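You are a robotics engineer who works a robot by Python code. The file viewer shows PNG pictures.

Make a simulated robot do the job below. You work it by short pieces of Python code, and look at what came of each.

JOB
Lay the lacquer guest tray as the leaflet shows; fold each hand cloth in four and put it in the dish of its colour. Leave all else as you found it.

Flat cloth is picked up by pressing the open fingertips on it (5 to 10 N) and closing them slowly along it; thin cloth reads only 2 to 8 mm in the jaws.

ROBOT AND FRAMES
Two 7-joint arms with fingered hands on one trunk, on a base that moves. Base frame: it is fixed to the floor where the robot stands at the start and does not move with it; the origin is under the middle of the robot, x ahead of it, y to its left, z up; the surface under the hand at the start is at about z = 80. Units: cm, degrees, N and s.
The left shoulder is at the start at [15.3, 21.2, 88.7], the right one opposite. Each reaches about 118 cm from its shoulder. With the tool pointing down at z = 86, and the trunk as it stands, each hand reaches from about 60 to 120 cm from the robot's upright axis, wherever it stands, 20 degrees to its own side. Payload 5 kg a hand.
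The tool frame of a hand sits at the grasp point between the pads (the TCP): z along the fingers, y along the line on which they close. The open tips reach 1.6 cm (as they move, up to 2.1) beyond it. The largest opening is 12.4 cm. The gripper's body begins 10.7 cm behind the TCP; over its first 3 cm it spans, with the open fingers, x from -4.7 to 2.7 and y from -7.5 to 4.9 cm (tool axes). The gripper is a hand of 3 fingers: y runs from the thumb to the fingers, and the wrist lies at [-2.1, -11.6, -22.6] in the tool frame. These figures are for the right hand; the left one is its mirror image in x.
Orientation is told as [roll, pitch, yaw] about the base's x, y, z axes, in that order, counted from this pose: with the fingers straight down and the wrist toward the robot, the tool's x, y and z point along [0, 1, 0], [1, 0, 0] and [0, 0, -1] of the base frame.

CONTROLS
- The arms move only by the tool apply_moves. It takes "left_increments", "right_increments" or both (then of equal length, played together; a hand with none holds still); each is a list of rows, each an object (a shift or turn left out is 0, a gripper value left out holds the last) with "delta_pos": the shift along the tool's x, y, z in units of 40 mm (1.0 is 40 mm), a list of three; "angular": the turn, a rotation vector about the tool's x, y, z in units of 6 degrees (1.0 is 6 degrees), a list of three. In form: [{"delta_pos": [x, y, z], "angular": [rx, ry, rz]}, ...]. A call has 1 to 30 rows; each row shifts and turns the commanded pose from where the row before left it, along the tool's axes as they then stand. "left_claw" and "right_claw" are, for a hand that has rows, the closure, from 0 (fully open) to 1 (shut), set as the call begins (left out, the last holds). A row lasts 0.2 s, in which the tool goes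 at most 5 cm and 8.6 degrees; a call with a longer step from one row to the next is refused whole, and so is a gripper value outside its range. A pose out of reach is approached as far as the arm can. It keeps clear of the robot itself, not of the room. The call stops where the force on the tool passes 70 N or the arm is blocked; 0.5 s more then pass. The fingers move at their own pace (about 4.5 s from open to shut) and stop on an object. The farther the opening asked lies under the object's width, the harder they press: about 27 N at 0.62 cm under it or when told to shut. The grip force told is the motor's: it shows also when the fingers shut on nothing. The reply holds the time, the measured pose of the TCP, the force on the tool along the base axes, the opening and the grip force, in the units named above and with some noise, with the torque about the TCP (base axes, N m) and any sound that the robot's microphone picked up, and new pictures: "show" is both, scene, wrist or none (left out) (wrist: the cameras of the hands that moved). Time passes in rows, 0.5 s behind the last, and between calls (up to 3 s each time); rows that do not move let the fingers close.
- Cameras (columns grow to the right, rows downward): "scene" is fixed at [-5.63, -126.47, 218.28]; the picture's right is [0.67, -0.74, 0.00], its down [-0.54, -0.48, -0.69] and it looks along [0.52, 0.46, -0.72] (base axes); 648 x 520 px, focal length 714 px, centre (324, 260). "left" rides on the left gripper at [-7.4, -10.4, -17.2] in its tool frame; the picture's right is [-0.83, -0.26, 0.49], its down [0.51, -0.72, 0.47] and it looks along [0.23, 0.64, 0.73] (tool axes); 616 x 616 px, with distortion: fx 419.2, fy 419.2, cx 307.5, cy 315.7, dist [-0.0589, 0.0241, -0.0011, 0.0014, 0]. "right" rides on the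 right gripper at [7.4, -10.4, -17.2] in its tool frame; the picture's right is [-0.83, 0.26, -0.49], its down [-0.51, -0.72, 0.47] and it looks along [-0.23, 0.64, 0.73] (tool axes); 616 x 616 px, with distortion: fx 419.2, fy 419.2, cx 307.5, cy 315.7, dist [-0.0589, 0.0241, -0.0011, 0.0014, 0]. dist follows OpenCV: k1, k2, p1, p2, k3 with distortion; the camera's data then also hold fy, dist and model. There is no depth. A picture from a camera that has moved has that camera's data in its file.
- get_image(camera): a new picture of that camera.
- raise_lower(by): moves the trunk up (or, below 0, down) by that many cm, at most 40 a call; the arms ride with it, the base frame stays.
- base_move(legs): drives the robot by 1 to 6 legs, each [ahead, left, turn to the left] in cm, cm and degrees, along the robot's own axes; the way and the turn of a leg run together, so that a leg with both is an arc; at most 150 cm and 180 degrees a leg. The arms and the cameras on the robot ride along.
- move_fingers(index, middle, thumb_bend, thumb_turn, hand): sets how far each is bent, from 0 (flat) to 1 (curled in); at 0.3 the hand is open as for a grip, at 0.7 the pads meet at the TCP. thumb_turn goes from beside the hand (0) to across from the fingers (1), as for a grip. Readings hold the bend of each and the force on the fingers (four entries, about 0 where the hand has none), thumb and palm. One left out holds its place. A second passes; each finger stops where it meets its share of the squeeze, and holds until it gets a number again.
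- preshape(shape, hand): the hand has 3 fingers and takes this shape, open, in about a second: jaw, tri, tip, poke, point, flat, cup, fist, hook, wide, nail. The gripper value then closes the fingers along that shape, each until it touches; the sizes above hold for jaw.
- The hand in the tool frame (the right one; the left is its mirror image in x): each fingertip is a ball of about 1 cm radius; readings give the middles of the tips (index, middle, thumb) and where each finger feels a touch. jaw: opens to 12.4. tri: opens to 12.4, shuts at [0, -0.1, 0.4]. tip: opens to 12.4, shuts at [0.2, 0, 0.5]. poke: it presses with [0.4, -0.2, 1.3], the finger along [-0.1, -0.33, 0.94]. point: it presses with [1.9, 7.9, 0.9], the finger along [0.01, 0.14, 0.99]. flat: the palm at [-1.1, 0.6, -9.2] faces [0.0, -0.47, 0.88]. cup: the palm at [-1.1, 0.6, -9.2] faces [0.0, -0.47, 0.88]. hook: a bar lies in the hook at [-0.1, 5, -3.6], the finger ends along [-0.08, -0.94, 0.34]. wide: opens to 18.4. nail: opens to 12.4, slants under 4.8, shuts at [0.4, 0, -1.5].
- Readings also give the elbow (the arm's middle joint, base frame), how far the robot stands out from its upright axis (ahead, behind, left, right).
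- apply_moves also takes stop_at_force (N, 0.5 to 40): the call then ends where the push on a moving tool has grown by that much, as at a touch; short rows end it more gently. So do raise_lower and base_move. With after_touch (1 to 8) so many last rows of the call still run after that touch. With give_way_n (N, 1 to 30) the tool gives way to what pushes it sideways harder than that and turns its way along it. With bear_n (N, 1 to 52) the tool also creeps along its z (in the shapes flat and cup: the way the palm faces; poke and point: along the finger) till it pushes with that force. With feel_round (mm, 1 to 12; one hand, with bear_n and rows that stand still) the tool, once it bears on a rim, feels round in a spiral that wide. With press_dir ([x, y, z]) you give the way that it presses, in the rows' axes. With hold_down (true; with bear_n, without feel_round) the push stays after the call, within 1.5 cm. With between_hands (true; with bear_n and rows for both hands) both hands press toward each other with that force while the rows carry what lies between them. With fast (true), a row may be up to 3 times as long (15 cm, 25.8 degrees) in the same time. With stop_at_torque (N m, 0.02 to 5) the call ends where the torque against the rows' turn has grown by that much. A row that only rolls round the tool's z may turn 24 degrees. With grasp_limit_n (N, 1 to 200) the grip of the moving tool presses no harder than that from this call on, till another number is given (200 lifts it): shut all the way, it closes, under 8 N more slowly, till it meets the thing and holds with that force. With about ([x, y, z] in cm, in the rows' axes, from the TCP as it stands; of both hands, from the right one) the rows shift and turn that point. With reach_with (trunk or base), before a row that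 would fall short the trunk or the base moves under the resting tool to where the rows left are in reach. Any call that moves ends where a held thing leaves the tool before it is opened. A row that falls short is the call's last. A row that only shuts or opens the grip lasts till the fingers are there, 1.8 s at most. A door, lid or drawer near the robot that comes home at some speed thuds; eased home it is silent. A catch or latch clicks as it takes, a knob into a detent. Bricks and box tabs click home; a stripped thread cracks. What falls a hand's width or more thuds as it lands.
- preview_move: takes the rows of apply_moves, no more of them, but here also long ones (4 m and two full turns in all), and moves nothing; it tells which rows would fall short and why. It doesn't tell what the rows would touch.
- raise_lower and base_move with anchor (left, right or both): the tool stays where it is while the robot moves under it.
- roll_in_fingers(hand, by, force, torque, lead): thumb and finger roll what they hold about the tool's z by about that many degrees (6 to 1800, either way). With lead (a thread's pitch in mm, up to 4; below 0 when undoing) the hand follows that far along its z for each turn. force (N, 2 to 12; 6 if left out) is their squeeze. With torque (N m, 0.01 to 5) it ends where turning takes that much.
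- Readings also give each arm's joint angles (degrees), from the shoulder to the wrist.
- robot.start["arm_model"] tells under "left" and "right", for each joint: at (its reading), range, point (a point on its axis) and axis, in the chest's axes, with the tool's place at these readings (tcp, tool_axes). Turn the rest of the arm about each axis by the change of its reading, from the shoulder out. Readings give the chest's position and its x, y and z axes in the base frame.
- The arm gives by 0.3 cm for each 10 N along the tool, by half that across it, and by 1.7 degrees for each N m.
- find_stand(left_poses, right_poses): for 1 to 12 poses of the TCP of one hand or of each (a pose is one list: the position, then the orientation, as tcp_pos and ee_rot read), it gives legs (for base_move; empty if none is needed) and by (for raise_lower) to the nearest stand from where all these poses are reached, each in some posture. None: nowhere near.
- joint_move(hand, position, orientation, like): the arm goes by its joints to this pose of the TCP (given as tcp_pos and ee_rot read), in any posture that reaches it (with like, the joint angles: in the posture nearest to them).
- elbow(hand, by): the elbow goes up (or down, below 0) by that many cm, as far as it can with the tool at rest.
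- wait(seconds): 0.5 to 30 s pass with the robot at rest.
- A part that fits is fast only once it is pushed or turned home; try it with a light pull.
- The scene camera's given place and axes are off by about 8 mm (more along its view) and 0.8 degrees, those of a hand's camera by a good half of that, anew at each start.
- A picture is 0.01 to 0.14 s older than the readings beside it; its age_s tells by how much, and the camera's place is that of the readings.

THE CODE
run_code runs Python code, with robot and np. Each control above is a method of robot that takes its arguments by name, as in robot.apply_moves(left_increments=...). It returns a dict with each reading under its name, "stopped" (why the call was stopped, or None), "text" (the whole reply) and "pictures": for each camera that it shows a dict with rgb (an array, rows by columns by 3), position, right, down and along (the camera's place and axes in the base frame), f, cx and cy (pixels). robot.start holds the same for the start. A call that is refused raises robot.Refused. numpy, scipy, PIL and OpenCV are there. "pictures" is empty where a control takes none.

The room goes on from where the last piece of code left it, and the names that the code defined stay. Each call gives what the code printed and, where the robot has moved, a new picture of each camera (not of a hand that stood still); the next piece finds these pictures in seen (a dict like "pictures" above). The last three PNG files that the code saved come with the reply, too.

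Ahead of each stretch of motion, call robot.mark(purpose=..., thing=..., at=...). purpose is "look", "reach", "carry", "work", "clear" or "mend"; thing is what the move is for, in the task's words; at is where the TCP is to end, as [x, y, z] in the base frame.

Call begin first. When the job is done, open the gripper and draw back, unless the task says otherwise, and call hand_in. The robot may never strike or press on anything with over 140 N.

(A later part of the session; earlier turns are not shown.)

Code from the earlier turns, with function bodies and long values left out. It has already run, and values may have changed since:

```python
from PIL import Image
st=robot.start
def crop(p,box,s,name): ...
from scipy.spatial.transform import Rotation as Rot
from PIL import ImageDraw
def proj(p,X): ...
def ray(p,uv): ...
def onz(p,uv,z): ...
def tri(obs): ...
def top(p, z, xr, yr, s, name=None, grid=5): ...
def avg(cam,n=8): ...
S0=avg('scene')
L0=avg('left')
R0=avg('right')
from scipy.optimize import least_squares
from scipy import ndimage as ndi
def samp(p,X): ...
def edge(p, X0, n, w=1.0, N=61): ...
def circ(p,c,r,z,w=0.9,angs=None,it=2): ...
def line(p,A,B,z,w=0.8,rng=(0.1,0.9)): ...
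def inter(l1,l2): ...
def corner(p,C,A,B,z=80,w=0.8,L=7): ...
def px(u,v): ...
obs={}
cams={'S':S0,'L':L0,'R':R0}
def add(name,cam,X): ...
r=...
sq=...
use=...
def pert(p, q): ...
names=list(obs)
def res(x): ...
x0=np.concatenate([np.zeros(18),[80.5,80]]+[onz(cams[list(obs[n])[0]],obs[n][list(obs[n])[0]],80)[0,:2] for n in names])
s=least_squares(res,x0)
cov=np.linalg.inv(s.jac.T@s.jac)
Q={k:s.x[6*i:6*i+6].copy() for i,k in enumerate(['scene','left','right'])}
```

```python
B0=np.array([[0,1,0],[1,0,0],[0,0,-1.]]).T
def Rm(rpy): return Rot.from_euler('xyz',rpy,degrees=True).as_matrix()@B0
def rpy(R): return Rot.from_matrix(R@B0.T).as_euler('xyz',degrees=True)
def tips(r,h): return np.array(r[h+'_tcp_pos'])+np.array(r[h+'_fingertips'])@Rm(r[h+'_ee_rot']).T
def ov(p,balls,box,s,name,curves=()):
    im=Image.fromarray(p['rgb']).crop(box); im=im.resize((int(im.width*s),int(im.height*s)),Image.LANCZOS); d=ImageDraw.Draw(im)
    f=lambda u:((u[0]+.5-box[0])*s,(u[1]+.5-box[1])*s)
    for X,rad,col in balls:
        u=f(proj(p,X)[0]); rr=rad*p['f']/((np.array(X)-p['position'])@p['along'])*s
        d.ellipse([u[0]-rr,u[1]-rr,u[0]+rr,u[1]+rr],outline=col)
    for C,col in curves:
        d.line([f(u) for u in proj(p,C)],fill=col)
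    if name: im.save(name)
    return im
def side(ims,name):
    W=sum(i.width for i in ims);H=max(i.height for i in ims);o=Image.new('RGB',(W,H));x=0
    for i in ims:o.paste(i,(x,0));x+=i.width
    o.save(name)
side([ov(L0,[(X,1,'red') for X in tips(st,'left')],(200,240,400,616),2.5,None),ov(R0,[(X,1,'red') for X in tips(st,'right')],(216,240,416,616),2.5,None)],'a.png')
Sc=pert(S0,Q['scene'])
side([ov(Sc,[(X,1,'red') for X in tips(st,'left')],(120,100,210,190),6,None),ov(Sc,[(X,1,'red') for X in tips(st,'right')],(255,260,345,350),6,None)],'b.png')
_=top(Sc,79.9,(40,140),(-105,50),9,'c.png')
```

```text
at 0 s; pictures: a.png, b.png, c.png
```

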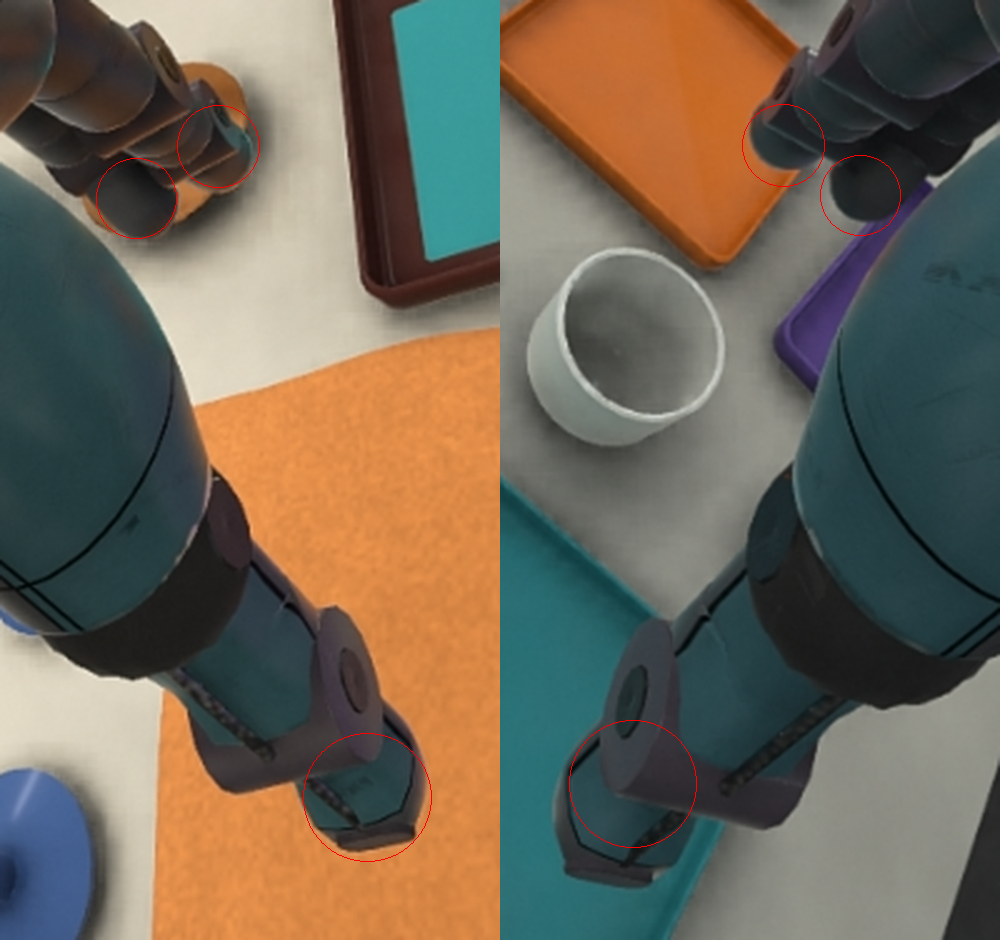

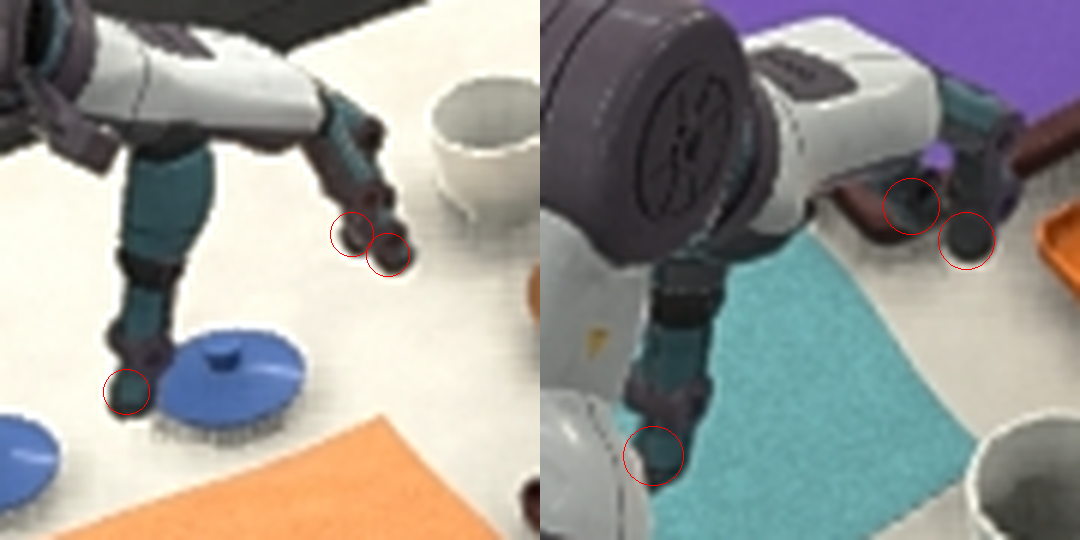

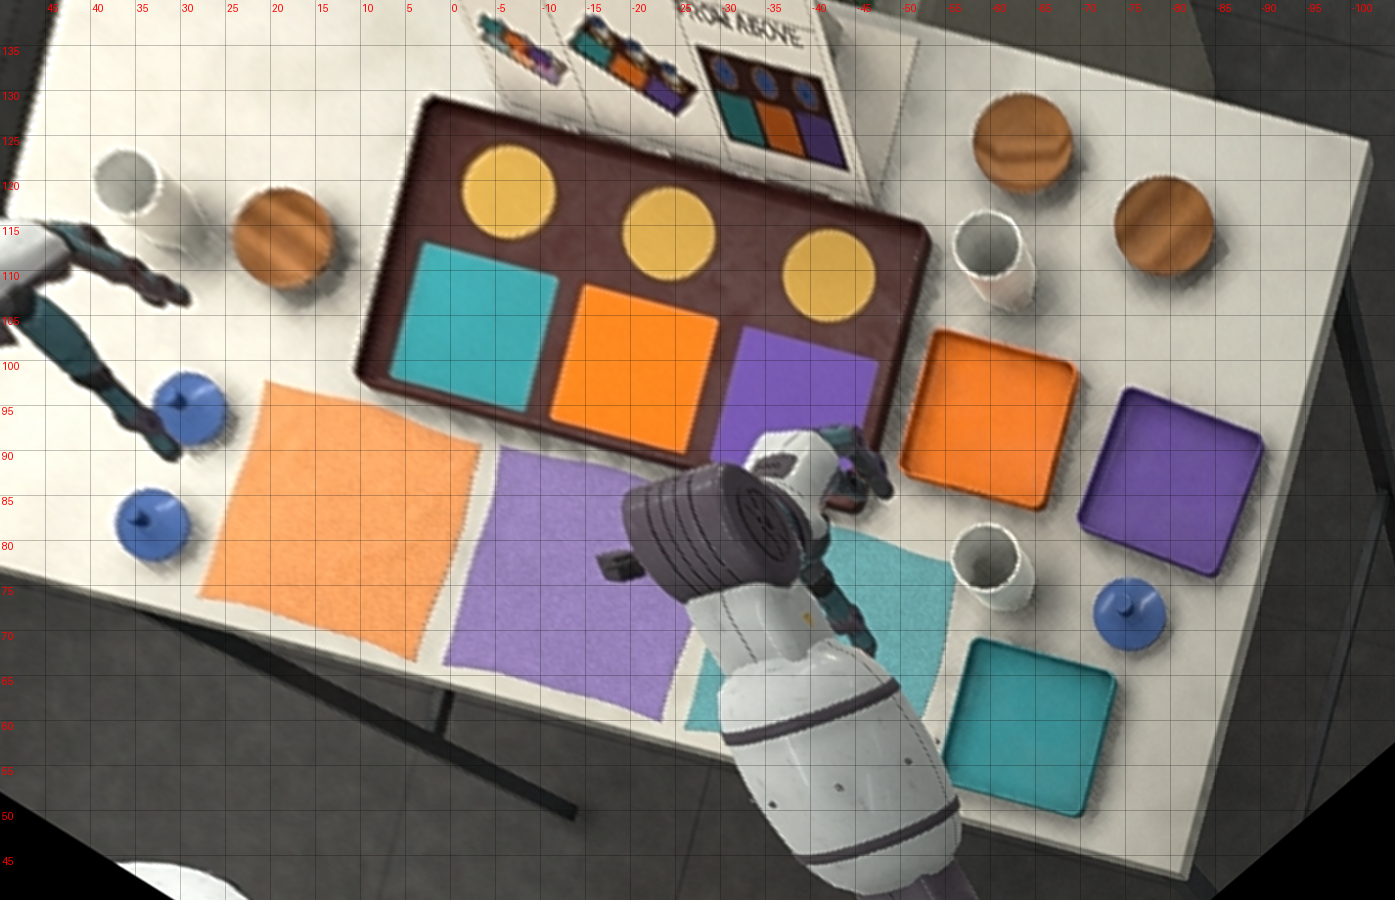

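```python
tipobs=[('L',0,(286.3,295.5)),('L',1,(254.3,318.3)),('L',2,(343.9,553.5)),('R',0,(330.3,291.5)),('R',1,(362.7,312.3)),('R',2,(263.5,565.5))]
tipS=[('left',0,(120+389/6-.5,100+251/6-.5)),('left',2,(120+130/6-.5,100+395/6-.5)),('right',1,(255+(967-540)/6-.5,260+240/6-.5))]
def shift(p,d): o=dict(p);o['position']=p['position']+d;return o
def res2(x):
    c0={k:pert(cams[k],x[6*i:6*i+6]) for i,k in enumerate('SLR')}
    dl,dr=x[-6:-3],x[-3:]
    cs={'S':c0['S'],'L':shift(c0['L'],dl),'R':shift(c0['R'],dr)}
    zt,zb=x[18:20]; r=[]
    for j,nm in enumerate(names):
        cl=nm in('oc1','pc0','tc1')
        X=[x[20+2*j],x[21+2*j],zb if cl else zt]
        for k,u in obs[nm].items(): r+=list((proj(cs[k],X)[0]-u)/(0.6 if cl else 0.25))
    r+=list(x[:6]/np.array([.6,.6,1.2,.6,.6,.6]))+list(x[6:12]/np.array([.35,.35,.6,.4,.4,.4]))+list(x[12:18]/np.array([.35,.35,.6,.4,.4,.4]))
    r+=[(zb-80)/1.0,(zt-zb-0.4)/0.4]+list(x[-6:]/0.25)
    for k,i,u in tipobs: r+=list((proj(c0[k],tips(st,'left' if k=='L' else 'right')[i])[0]-u)/2.5)
    for h,i,u in tipS: r+=list((proj(cs['S'],tips(st,h)[i]+(dl if h=='left' else dr))[0]-u)/1.0)
    return np.array(r)
s2=least_squares(res2,np.concatenate([s.x,np.zeros(6)]))
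print(s2.cost,s2.x[:18].reshape(3,6),s2.x[18:20],s2.x[-6:]); print(s2.fun[-44:])
Q={k:s2.x[6*i:6*i+6].copy() for i,k in enumerate(['scene','left','right'])}
MK={n:np.array([*s2.x[20+2*j:22+2*j],s2.x[18]]) for j,n in enumerate(names)}
print({k:MK[k] for k in('c1','c2','c3')})
Sc=pert(S0,Q['scene']);Lc=shift(pert(L0,Q['left']),s2.x[-6:-3]);Rc=shift(pert(R0,Q['right']),s2.x[-3:])
def ring(c,r,n=73): a=np.linspace(0,2*np.pi,n); return np.array(c)+r*np.stack([np.cos(a),np.sin(a),0*a],-1)
# cup rims / saucer rim seen by two cameras
for nm,us,ur in [('cupA',(320+110/5,220+603/5),(190+333/4,130+974/4)),('cupB',(320+523/5,220+217/5),(190+616/4,130+262/4)),('sauB',(320+700/5,220+136/5),(190+664/4,130+178/4)),
   ('odish0',(320+328/5,220+266/5),(190+338/4,130+305/4)),('odish3',(320+92/5,220+400/5),(190+77/4,130+500/4)),('odish2',(320+280/5,220+592/5),(190+452/4,130+860/4))]:
    print(nm,tri([(Sc,np.array(us)-.5),(Rc,np.array(ur)-.5)]))
print('lid',tri([(Sc,(90+176/7-.5,100+512/7-.5)),(Lc,(196,586))]))
crop(L0,(160,535,260,616),8,'a.png')
```

```text
18.56262237032736 [[ 0.04 -0.4  -0.84  0.15  0.75  1.11]
 [ 0.03  0.18 -0.47  0.44  0.01 -0.11]
 [ 0.15  0.35  1.15  0.36 -0.52 -0.22]] [80.06 79.75] [-0.1  -0.24  0.15  0.08  0.23 -0.21]
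[ 0.06 -0.67 -0.7   0.25  1.24  1.85  0.1   0.53 -0.79  1.11  0.02 -0.27  0.43  1.01  1.91  0.89 -1.31 -0.55 -0.25 -0.21 -0.4  -0.96  0.61  0.31
  0.91 -0.85  0.16  1.25  0.09  0.34  0.09 -0.79  0.31  0.75  0.33  0.98  0.47 -0.57 -0.24  0.07 -0.66 -1.07 -1.   -0.46]
{'c1': array([118.42,  -6.92,  80.06]), 'c2': array([113.81, -24.68,  80.06]), 'c3': array([109.17, -42.43,  80.06])}
cupA (array([ 74.48, -62.46,  85.7 ]), [np.float64(0.07595790855938296), np.float64(0.0759579085594196)])
cupB (array([107.93, -62.58,  85.51]), [np.float64(0.055832643662142904), np.float64(0.05583264366212399)])
sauB (array([122.83, -64.39,  81.2 ]), [np.float64(0.008596454684787865), np.float64(0.008596454684806742)])
odish0 (array([102.2 , -54.6 ,  80.95]), [np.float64(0.06928564607673478), np.float64(0.06928564607668632)])
odish3 (array([ 87.4 , -50.79,  80.64]), [np.float64(0.29973517428853313), np.float64(0.29973517428853214)])
odish2 (array([ 83.27, -66.  ,  80.79]), [np.float64(0.12140359984773788), np.float64(0.12140359984776188)])
lid (array([81.5 , 32.53, 81.69]), [np.float64(0.18542210809939622), np.float64(0.18542210809943463)])
at 0 s; pictures: a.png
```

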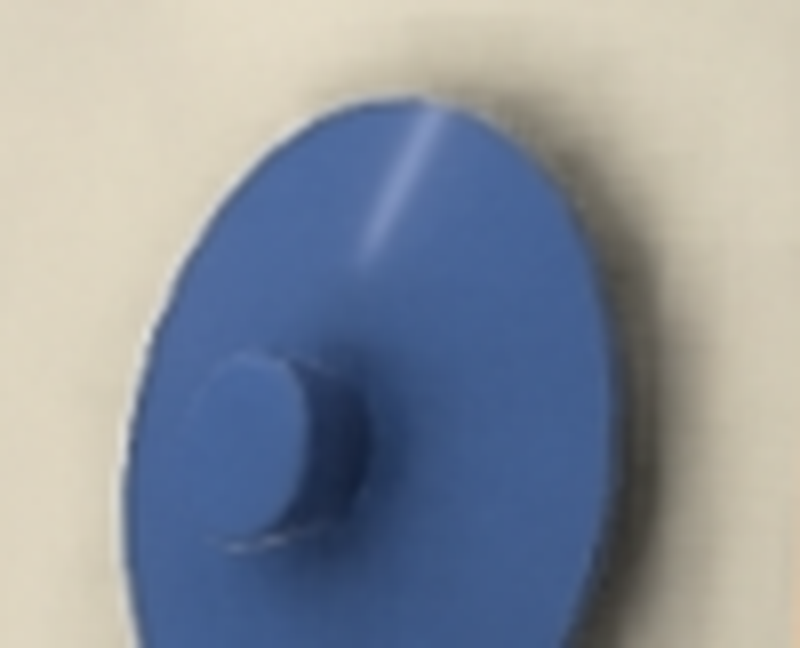

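```python
def multi(ps,c,r,z,angs=None,w=0.5):
    rays=[]
    for i,p in enumerate(ps):
        cc,rr,e,pts=circ(p,c,r,z,w=w,angs=None if angs is None else angs[i])
        rays.append((p,proj(p,np.c_[pts,np.full(len(pts),z)]))); print('   ',cc,round(rr,2),round(e,3))
    def f(q): return np.concatenate([np.linalg.norm(onz(p,u,q[2])[:,:2]-q[:2],axis=1)-q[3] for p,u in rays])
    s=least_squares(f,[c[0],c[1],z,r],loss='cauchy',f_scale=0.06); return s.x
print('sauB',multi([Sc,Rc],(122.8,-64.4),5.4,81.2,[None,np.arange(-120,130,5)]))
print('cupA',multi([Sc,Rc],(74.5,-62.5),3.6,85.7,[np.arange(-80,120,5),np.arange(-120,60,5)],w=.4))
print('cupB',multi([Sc,Rc],(107.9,-62.6),3.6,85.6,[np.arange(-80,120,5),np.arange(-90,80,5)],w=.4))
print('lidL2',multi([Sc,Lc],(81.3,32.4),4.0,80.4,[None,np.arange(-120,120,5)],w=.6))
ims=[]
for p in (Sc,Rc): ims.append(Image.fromarray(top(p,81.0,(45,105),(-92,-48),14)))
side(ims,'a.png')
```

```text
[122.86 -64.35  81.2 ] 5.46 0.048
    [123.01 -64.54  81.2 ] 5.53 0.024
sauB [122.61 -64.48  81.45   5.46]
    [ 74.48 -62.46  85.7 ] 3.35 0.029
    [ 74.47 -62.43  85.7 ] 3.68 0.034
cupA [ 74.27 -62.64  86.09   3.35]
    [107.85 -62.59  85.6 ] 3.34 0.033
    [108.08 -62.65  85.6 ] 3.62 0.023
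cupB [107.95 -62.76  85.74   3.46]
    [81.21 32.15 80.4 ] 4.12 0.066
    [81.17 32.39 80.4 ] 4.05 0.015
lidL2 [81.32 32.51 80.18  4.07]
at 0 s; pictures: a.png
```

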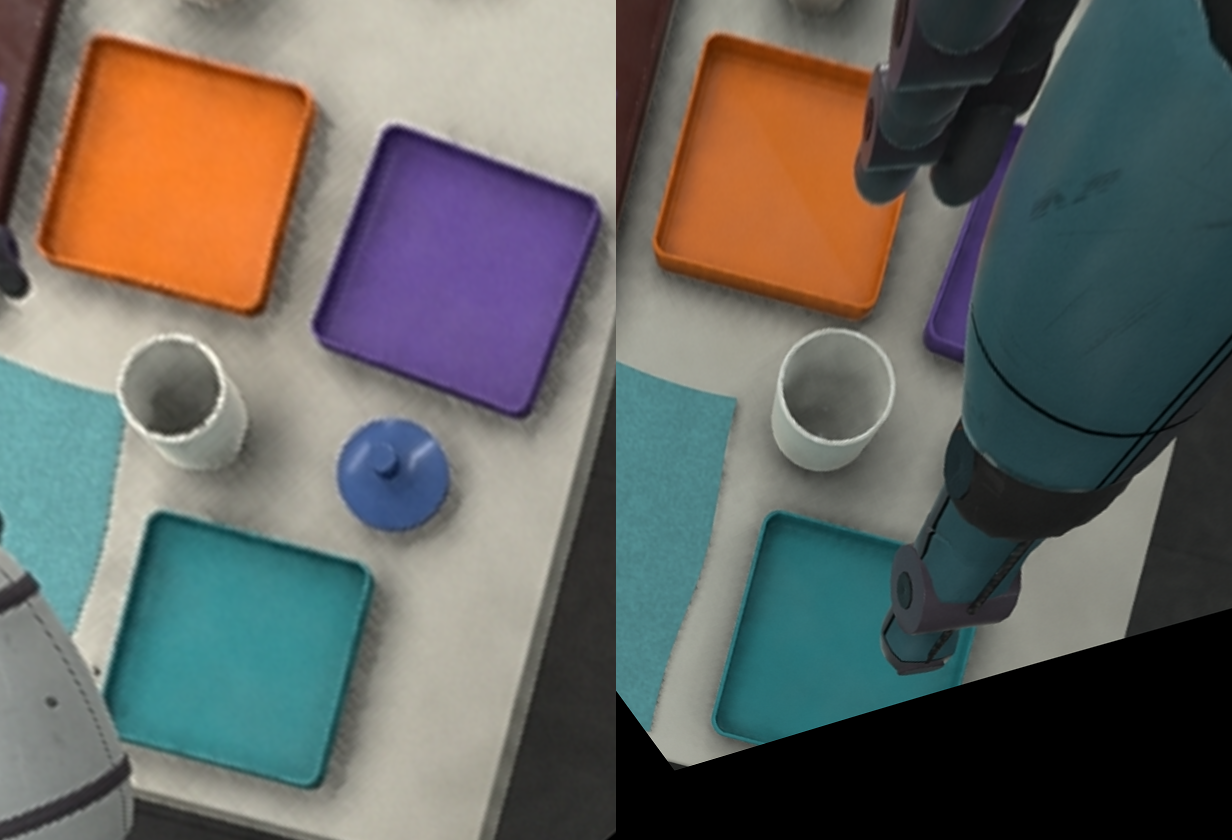

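```python
d=MK['c1']-MK['c3']; TH=np.degrees(np.arctan2(-d[0],d[1])); print(TH)
EN=np.array([np.cos(np.radians(TH)),np.sin(np.radians(TH)),0]);ET=np.array([-EN[1],EN[0],0]);EZ=np.array([0,0,1.])
def W(n,t,z): return n*EN+t*ET+z*EZ
def T(X): X=np.array(X,float); return np.stack([X@EN,X@ET,X[...,2]],-1)
def topT(p,z,nr,tr,s,name=None,grid=5):
    q=dict(p)
    for k in('position','right','down','along'): q[k]=T(p[k])
    return top(q,z,nr,tr,s,name,grid)
O={}
for nm,c,r,z in [('sauL',(113,17),5.45,81.45),('sauB',(122.7,-64.4),5.45,81.45),('sauA',(113.5,-79.8),5.45,81.45),('lid1',(94,28.4),4.07,80.3),('lid2',(81.3,32.4),4.07,80.3),('lid3',(71.5,-75.6),4.07,80.3),('cupL',(114.8,29.3),3.35,85.8),('cupA',(74.4,-62.5),3.35,85.8),('cupB',(107.9,-62.6),3.35,85.8)]:
    cc,rr,e,_=circ(Sc,c,r,z,w=0.9 if nm[0]!='c' else .6,it=3); O[nm]=cc; print(nm,cc,T(cc),round(rr,2),round(e,3))
for k in MK: print(k,T(MK[k]))
_=topT(Sc,80,(55,145),(-75,70),9,'a.png')
_=topT(Lc,80.06,(85,130),(0,45),20,'b.png',grid=2)
_=topT(Rc,80.06,(85,130),(-40,5),20,'c.png',grid=2)
def pose(X,yaw): return [float(v) for v in X]+[0,0,float(TH+yaw)]
Rp=[pose(O['sauB']+[0,0,0],0),pose(O['sauA'],0),pose(MK['c2']+[0,0,12],45),pose(MK['c3']+[0,0,2],45),pose(O['cupA'],0),pose(O['lid3']+[0,0,2],0),pose([59,-65,82],60)]
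Lp=[pose(O['sauL'],-40),pose(MK['c1']+[0,0,2],-45),pose(MK['c2']+[0,0,12],-30),pose(O['lid2']+[0,0,2],0),pose(O['cupL'],0)]
print(robot.find_stand(left_poses=Lp,right_poses=Rp)['text'])
```

```text
-14.606469619091783
sauL [112.13  16.72  81.45] [104.29  44.46  81.45] 5.43 0.066
sauB [122.65 -64.45  81.45] [134.94 -31.43  81.45] 5.43 0.065
sauA [113.53 -79.98  81.45] [130.02 -48.76  81.45] 5.46 0.043
lid1 [94.1  28.22 80.3 ] [83.95 51.03 80.3 ] 4.09 0.181
lid2 [81.27 32.26 80.3 ] [70.51 51.71 80.3 ] 4.12 0.066
lid3 [ 71.44 -75.82  80.3 ] [ 88.25 -55.35  80.3 ] 4.07 0.053
cupL [114.3   28.83  85.8 ] [103.33  56.72  85.8 ] 3.28 0.05
cupA [ 74.45 -62.5   85.8 ] [ 87.81 -41.71  85.8 ] 3.33 0.03
cupB [107.71 -62.69  85.8 ] [120.03 -33.51  85.8 ] 3.32 0.039
c1 [116.34  23.16  80.06]
c2 [116.35   4.81  80.06]
c3 [116.34 -13.53  80.06]
t0 [108.53  30.85  80.06]
t1 [108.55  15.42  80.06]
t2 [93.13 15.42 80.06]
t3 [93.11 30.83 80.06]
o0 [108.54  12.49  80.06]
o1 [108.55  -2.93  80.06]
o2 [93.15 -2.92 80.06]
o3 [93.12 12.47 80.06]
p0 [108.55  -5.83  80.06]
p1 [108.55 -21.28  80.06]
p2 [ 93.14 -21.27  80.06]
p3 [93.15 -5.82 80.06]
oc1 [88.57 19.47 80.06]
pc0 [89.01 17.36 80.06]
tc1 [ 89.13 -35.48  80.06]
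legs: [[30.0, -15.0, 0.0]]
by: 0.0
at 0 s; pictures: scene, a.png, b.png, c.png
```

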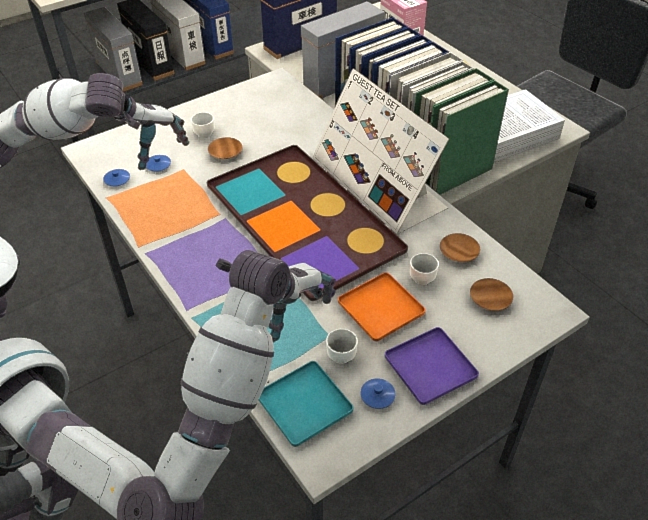

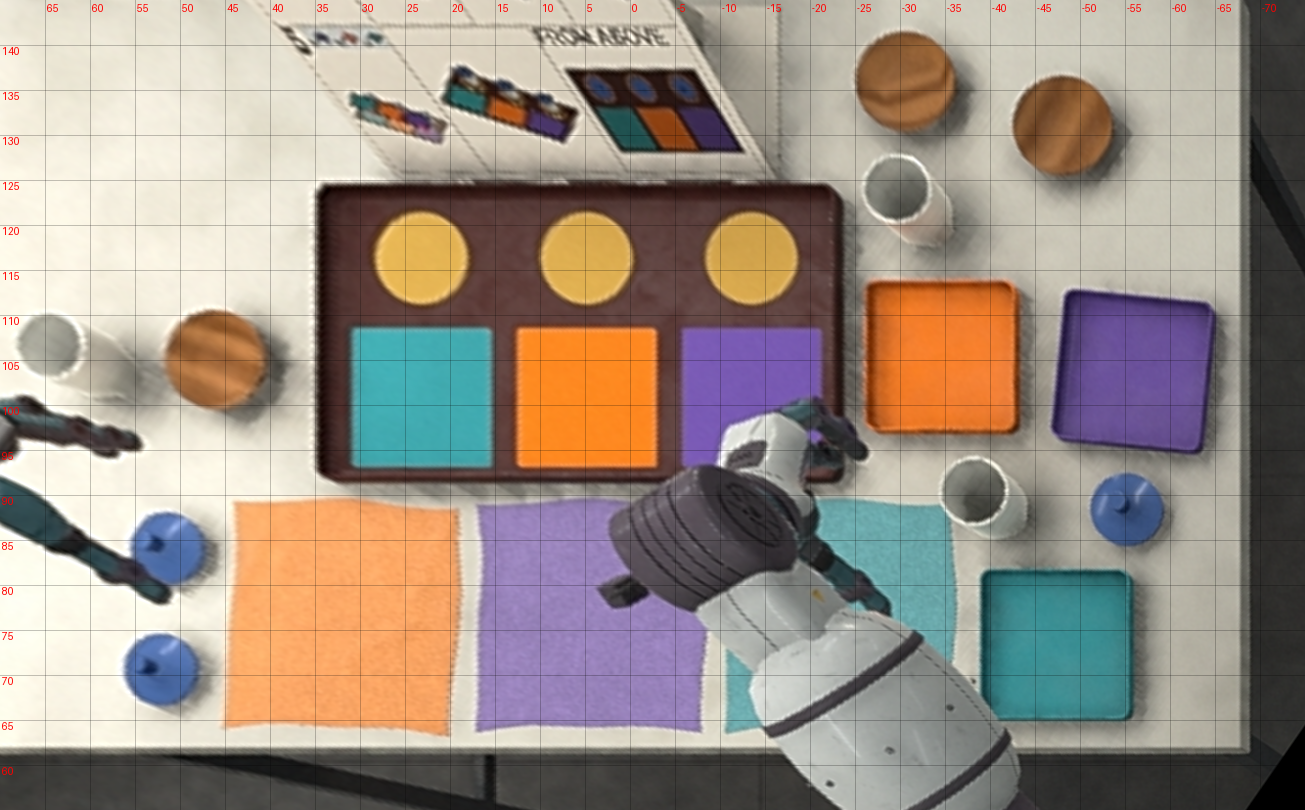

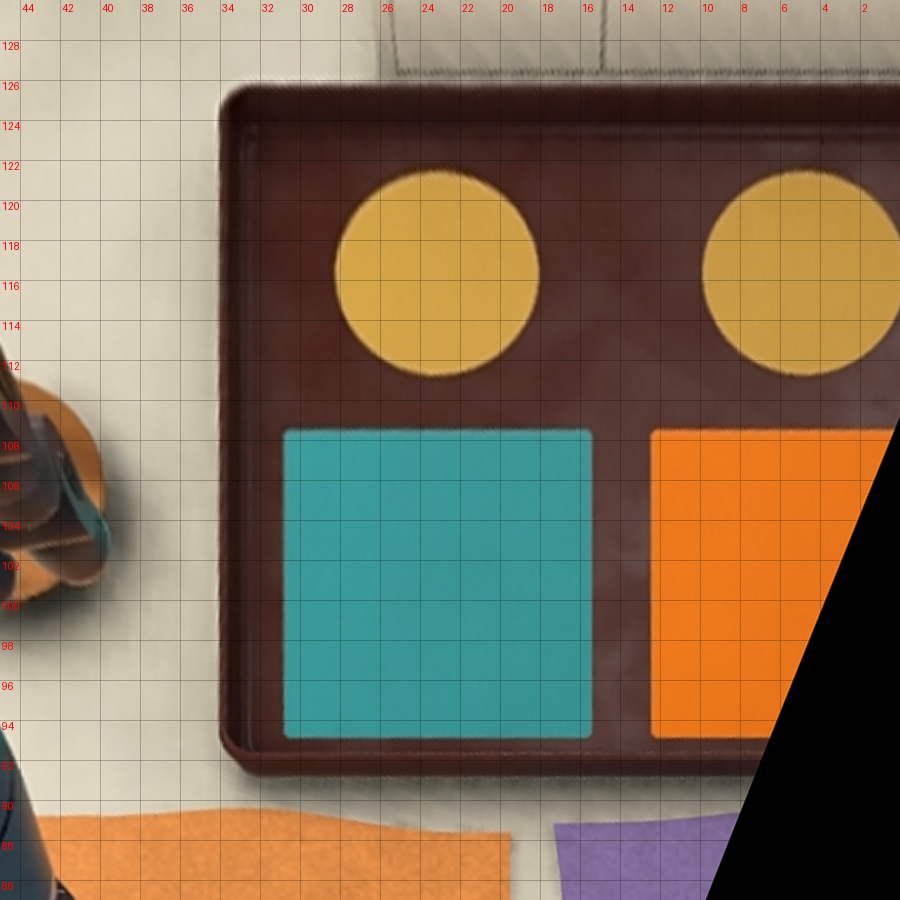

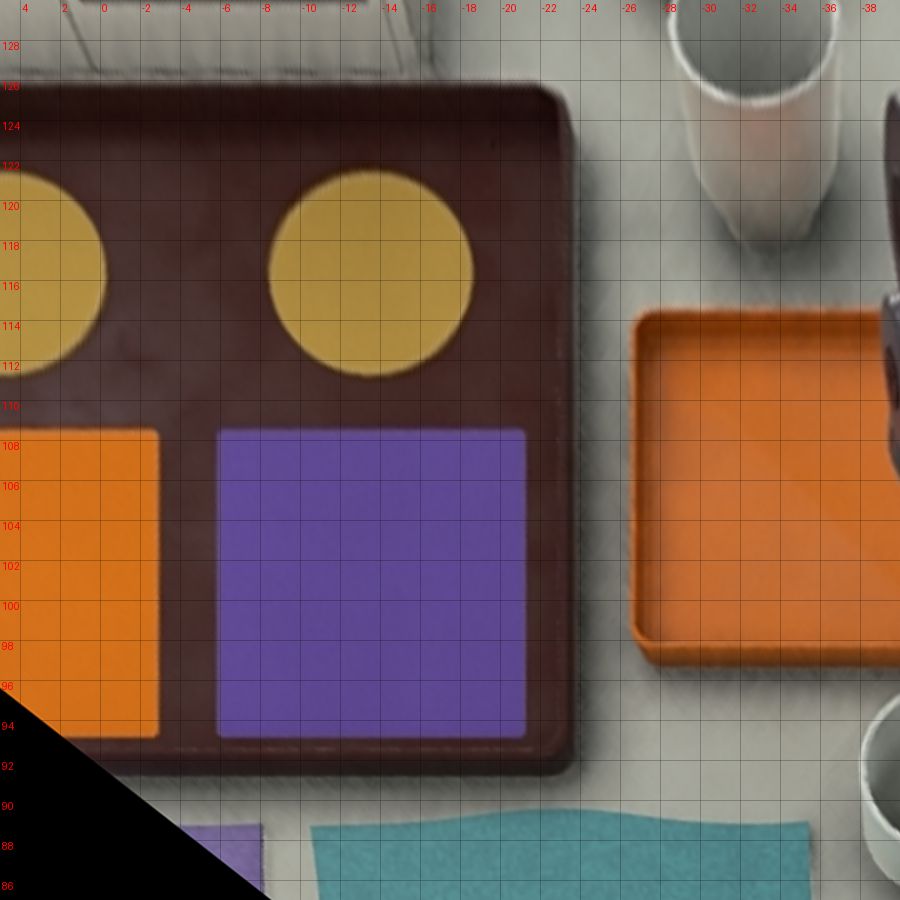

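```python
AM=st['arm_model']
def fk(h,q):
    m=AM[h]; R=np.eye(3); p=np.zeros(3); pts=[];axs=[]
    for i in range(7):
        a=np.array(m['axis'][i]);a=a/np.linalg.norm(a); c=np.array(m['point'][i])
        pts.append(R@c+p);axs.append(R@a)
        Ri=Rot.from_rotvec(a*np.radians(q[i]-m['at'][i])).as_matrix()
        p=p+R@(c-Ri@c); R=R@Ri
    return R@np.array(m['tcp'])+p, R@np.array(m['tool_axes']).T, np.array(pts),np.array(axs)
def chest(r): return np.array(r['chest position']),np.array(r['chest axes']).T
cp,cR=chest(st)
for h in('left','right'):
    p,R,_,_=fk(h,st[h+'_joint angles']); print(cp+cR@p,rpy(cR@R))
def ik(h,X,R,C,q0,tries=1):
    cp,cR=C; Xc=cR.T@(np.array(X)-cp); Rc_=cR.T@R; rg=np.array(AM[h]['range']); best=None
    for k in range(tries):
        q=np.clip(np.array(q0,float)+(0 if k==0 else np.random.randn(7)*35),rg[:,0]+3,rg[:,1]-3)
        for it in range(120):
            p,Rr,pts,axs=fk(h,q)
            e=np.r_[Xc-p,20*Rot.from_matrix(Rc_@Rr.T).as_rotvec()]
            if np.linalg.norm(e)<0.02:break
            J=np.vstack([np.cross(axs,p-pts).T,20*axs.T])
            free=np.ones(7)
            for _ in range(3):
                Jf=J*free; dq=np.degrees(Jf.T@np.linalg.solve(Jf@Jf.T+4*np.eye(6),e))
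                bad=((q+dq>rg[:,1]-2)&(q>rg[:,1]-2.1))|((q+dq<rg[:,0]+2)&(q<rg[:,0]+2.1))
                if not bad.any():break
                free[bad]=0
            dq*=min(1,10/max(1e-6,np.abs(dq).max())); q=np.clip(q+dq,rg[:,0]+2,rg[:,1]-2)
        if best is None or np.linalg.norm(e)<best[1]: best=(q,np.linalg.norm(e))
        if best[1]<0.05:break
    return best
def RT(yaw,pitch=0,roll=0): return Rot.from_euler('z',TH+yaw,degrees=True).as_matrix()@Rot.from_euler('xy',[roll,pitch],degrees=True).as_matrix()@B0
def standC(n,t,hd=0):
    Rz=Rot.from_euler('z',TH+hd,degrees=True).as_matrix(); return W(n,t,0)+Rz@cp,Rz@cR
tests=[('right','sauB',(134.9,-31.4,81.3),0),('right','sauB',(134.9,-31.4,81.3),20),('right','sauB up',(134.9,-31.4,90),10),('right','sauA',(130,-48.8,81.3),0),('right','c2',(116.3,4.8,81.7),60),('right','c3',(116.3,-13.5,81.7),60),('right','cupA',(87.8,-41.7,84),0),
('right','tealR',(73,-55,81.3),90),('right','tealF',(81.5,-47,81.3),0),('right','tealL',(73,-39,81.3),90),('right','teal put',(100.8,15,81.7),90),('right','teal putF',(109,23,81.7),0),('right','purp',(103,-64,81.3),85),('right','purp put',(100.8,-22,81.7),90),
('left','sauL',(104.3,44.5,81.3),0),('left','c1',(116.3,23.2,81.7),-60),('left','c2',(116.3,4.8,89),-20),('left','lid2',(70.5,51.7,82),0),('left','cupL',(103.3,56.7,84),0)]
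for n,t in[(22,0),(26,0)]:
    print(n,t)
    for h,nm,X,y in tests:
        q,e=ik(h,W(*X),RT(y),standC(n,t),st[h+'_joint angles'],4); print('  ',h,nm,y,np.round(q),round(e,2))
```

```text
[ 82.72   7.47 101.63] [-0.04  0.19  0.45]
[ 62.45 -60.02 104.59] [-0.18  0.   -0.31]
22 0
   right sauB 0 [128.  19. -29.  43.  33. -82.   4.] 0.0
   right sauB 20 [133.  21. -41.  33.  57. -77. -17.] 0.02
   right sauB up 10 [-31. 145.  94.  51.  86. -62.   8.] 3.47
   right sauA 0 [-18. 143.  47.  45. 124. -50.  -1.] 0.0
   right c2 60 [-32. 145.  88.  87. 102. -48.  -5.] 6.17
   right c3 60 [-14. 145.  59.  76. 137. -52. -35.] 0.01
   right cupA 0 [ 42.  97.  26. 126.  85. -74.  40.] 0.0
   right tealR 90 [  38.   76.   41.  106.  124. -113.  -62.] 0.0
   right tealF 0 [ 49.  71.  33. 130.  77. -98.  29.] 0.0
   right tealL 90 [ 52.  79.  23. 123. 127. -97. -47.] 0.0
   right teal put 90 [-30. 145.  87. 100. 114. -45. -23.] 8.2
   right teal putF 0 [-28. 145.  82. 108.  63. -55.  90.] 18.36
   right purp 85 [ -10.  125.   42.   46.  153.  -97. -100.] 0.01
   right purp put 90 [ -4. 131.  51.  93. 148. -64. -66.] 0.01
   left sauL 0 [135.  72. -71. 103.  75. -76.  31.] 0.0
   left c1 -60 [133.  43. -64.  74.  99. -80. -29.] 0.0
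   left c2 -20 [143.  30. -72.  84.  73. -81.  33.] 0.0
   left lid2 0 [142. 116. -69. 135.  94. -76.  21.] 0.0
   left cupL 0 [137.  77. -69.  93.  81. -76.  16.] 0.0
26 0
   right sauB 0 [-27. 145.  75.  57.  90. -59.  24.] 0.01
   right sauB 20 [-34. 145.  90.  50.  96. -63.  -5.] 0.03
   right sauB up 10 [130.  18. -20.  47.  33. -92.  -6.] 0.0
   right sauA 0 [-12. 138.  43.  58. 119. -47.   6.] 0.0
   right c2 60 [ 113.    5.  -26.   82.   54. -103.  -14.] 0.0
   right c3 60 [-11. 142.  56.  85. 135. -49. -31.] 0.0
   right cupA 0 [ 47.  88.  27. 130.  83. -84.  40.] 0.01
   right tealR 90 [  21.   74.   58.  110.  127. -113.  -62.] 0.0
   right tealF 0 [  50.   65.   38.  134.   77. -107.   27.] 0.01
   right tealL 90 [  54.   69.   29.  127.  126. -106.  -39.] 0.0
   right teal put 90 [-26. 145.  83. 105. 116. -43. -20.] 7.08
   right teal putF 0 [-27. 145.  83. 111.  64. -58.  92.] 17.75
   right purp 85 [ -3. 119.  38.  56. 150. -95. -98.] 0.01
   right purp put 90 [ -0. 128.  49. 100. 147. -62. -64.] 0.0
   left sauL 0 [135.  76. -70. 109.  76. -77.  33.] 0.0
   left c1 -60 [132.  47. -64.  83. 100. -79. -25.] 0.0
   left c2 -20 [143.  33. -72.  91.  74. -82.  37.] 0.02
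   left lid2 0 [145. 121. -69. 137.  97. -78.  18.] 0.0
   left cupL 0 [137.  82. -69.  99.  83. -76.  17.] 0.0
at 0 s; pictures: none, as the robot has not moved
```

```python
LOG=[]
def show(r,hs=('left','right')):
    global last
    last=r
    print('t',r['time'],'stopped',r['stopped'])
    for h in hs:
        e=r[h+'_ee_rot']; eT=Rot.from_matrix(Rot.from_euler('z',-TH,degrees=True).as_matrix()@Rm(e)@B0.T).as_euler('xyz',degrees=True)
        print(' ',h,'T',T(r[h+'_tcp_pos']),'rot',np.round(eT,1),'F',r[h+'_contact_force'],'tq',r[h+'_wrist_torque'],'w',r[h+'_width'],'g',r[h+'_grasp_force'],'ff',r[h+'_finger forces'],'\n     q',r[h+'_joint angles'],'elb',T(r[h+'_elbow']))
    for l in r['text'].split('\n'):
        if not l.startswith(('left_','right_','time','trunk','robot x','stands','chest')): print('  >',l)
robot.mark(purpose='reach',thing='saucers',at=[float(v) for v in W(108.5,7.4,101.7)])
r=robot.base_move(legs=[[25.5,-5.0,-14.7]])
show(r); print(r['robot x, y, heading'],r['chest position'],r['stands out'])
```

```text
t 2.4 stopped None
  left T [107.78   6.39 101.7 ] rot [-0.   0.2  0.9] F [-0.1, -0.2, -0.2] tq [0.03, -0.02, 0.02] w 12.39 g 0.1 ff [0.1, 0.0, 0.0, 0.0, 0.0, 0.0] 
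     q [154.3, 33.4, -70.4, 95.4, 75.3, -100.5, 58.4] elb [ 79.31  43.4  102.99]
  right T [ 88.11 -61.21 104.6 ] rot [-0.2  0.   0.1] F [0.0, -0.2, 0.1] tq [0.03, 0.0, 0.02] w 12.37 g 0.1 ff [0.1, 0.0, 0.0, 0.1, 0.0, 0.0] 
     q [51.4, 99.6, 35.2, 96.9, 98.2, -92.4, 12.5] elb [ 42.95 -69.63  98.91]
[23.96, -8.56, -14.4] [37.35, -11.38, 90.09] [92.0, 30.0, 54.0, 76.0]
at 2 s; pictures: scene, right, left
```

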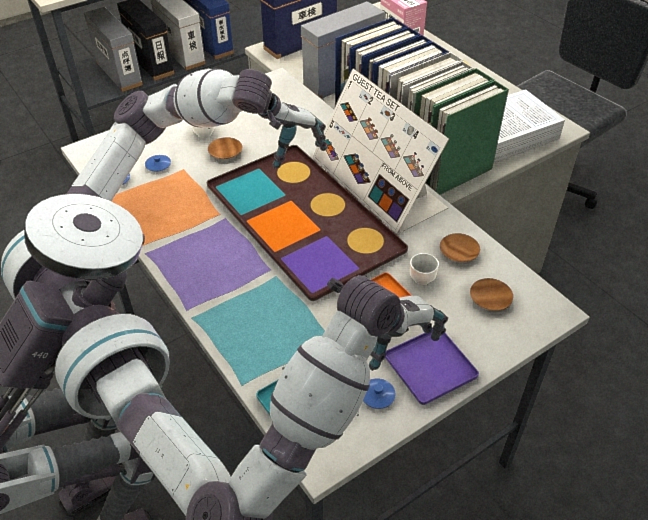

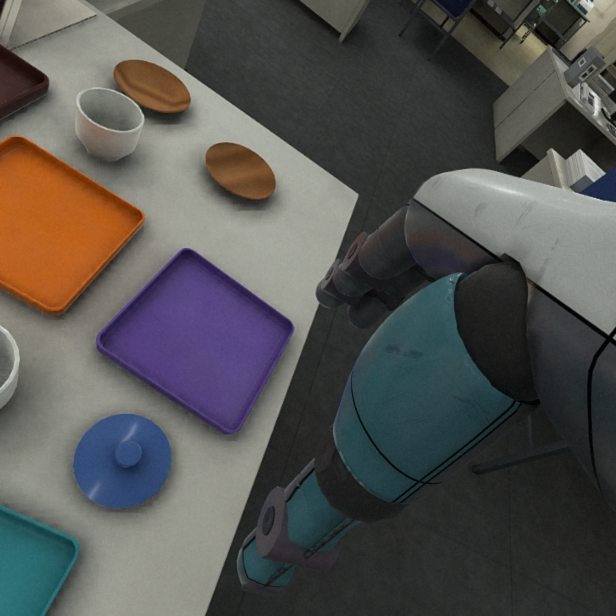

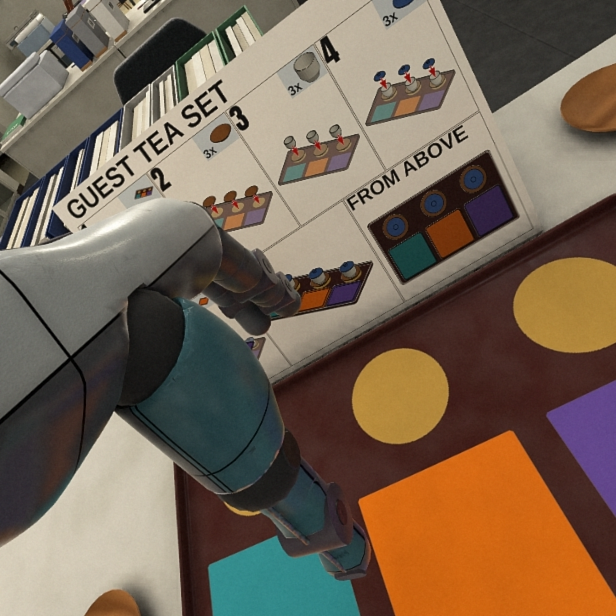

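```python
S1=avg('scene');L1=avg('left');R1=avg('right')
Sc1=pert(S1,Q['scene'])
DL,DR=s2.x[-6:-3].copy(),s2.x[-3:].copy()
Lc1=shift(pert(L1,Q['left']),DL);Rc1=shift(pert(R1,Q['right']),DR)
for nm in('c2','c3'):
    c,rr,e,_=circ(Lc1,MK[nm],5.1,80.06); print(nm,T(c),T(MK[nm]),rr,e)
for nm,r_,z in [('sauA',5.45,81.45),('sauB',5.45,81.45),('lid3',4.07,80.3)]:
    print(nm,T(O[nm])); c,rr,e,_=circ(Rc1,O[nm],r_,z); print(T(c),rr,e)
    m=multi([Sc,Rc1],O[nm],r_,z,w=.9); print(T(m[:3]),m[3])
_=topT(Sc1,80,(55,145),(-75,70),9,'a.png')
crop(R1,(50,390,200,530),6,'b.png')
crop(R1,(60,40,300,220),5,'c.png')
```

```text
c2 [116.31   4.91  80.06] [116.35   4.81  80.06] 5.0879390122539165 0.008616050906425254
c3 [116.31 -13.48  80.06] [116.34 -13.53  80.06] 5.087760747819258 0.008082332181698071
sauA [130.02 -48.76  81.45]
[130.05 -48.7   81.45] 5.485580661886856 0.01709299944889109
    [113.53 -79.98  81.45] 5.46 0.043
    [113.57 -79.92  81.45] 5.49 0.017
[130.06 -48.71  81.44] 5.479076127532474
sauB [134.94 -31.43  81.45]
[134.89 -31.4   81.45] 5.491310816039852 0.03317961277407333
    [122.64 -64.45  81.45] 5.44 0.061
    [122.62 -64.4   81.45] 5.49 0.033
[134.92 -31.41  81.45] 5.467566616661601
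lid3 [ 88.25 -55.35  80.3 ]
[ 88.14 -55.38  80.3 ] 4.054778235368887 0.010729426060453573
    [ 71.44 -75.82  80.3 ] 4.07 0.053
    [ 71.33 -75.82  80.3 ] 4.05 0.011
[ 88.14 -55.38  80.4 ] 4.0501134396660206
at 2 s; pictures: a.png, b.png, c.png
```

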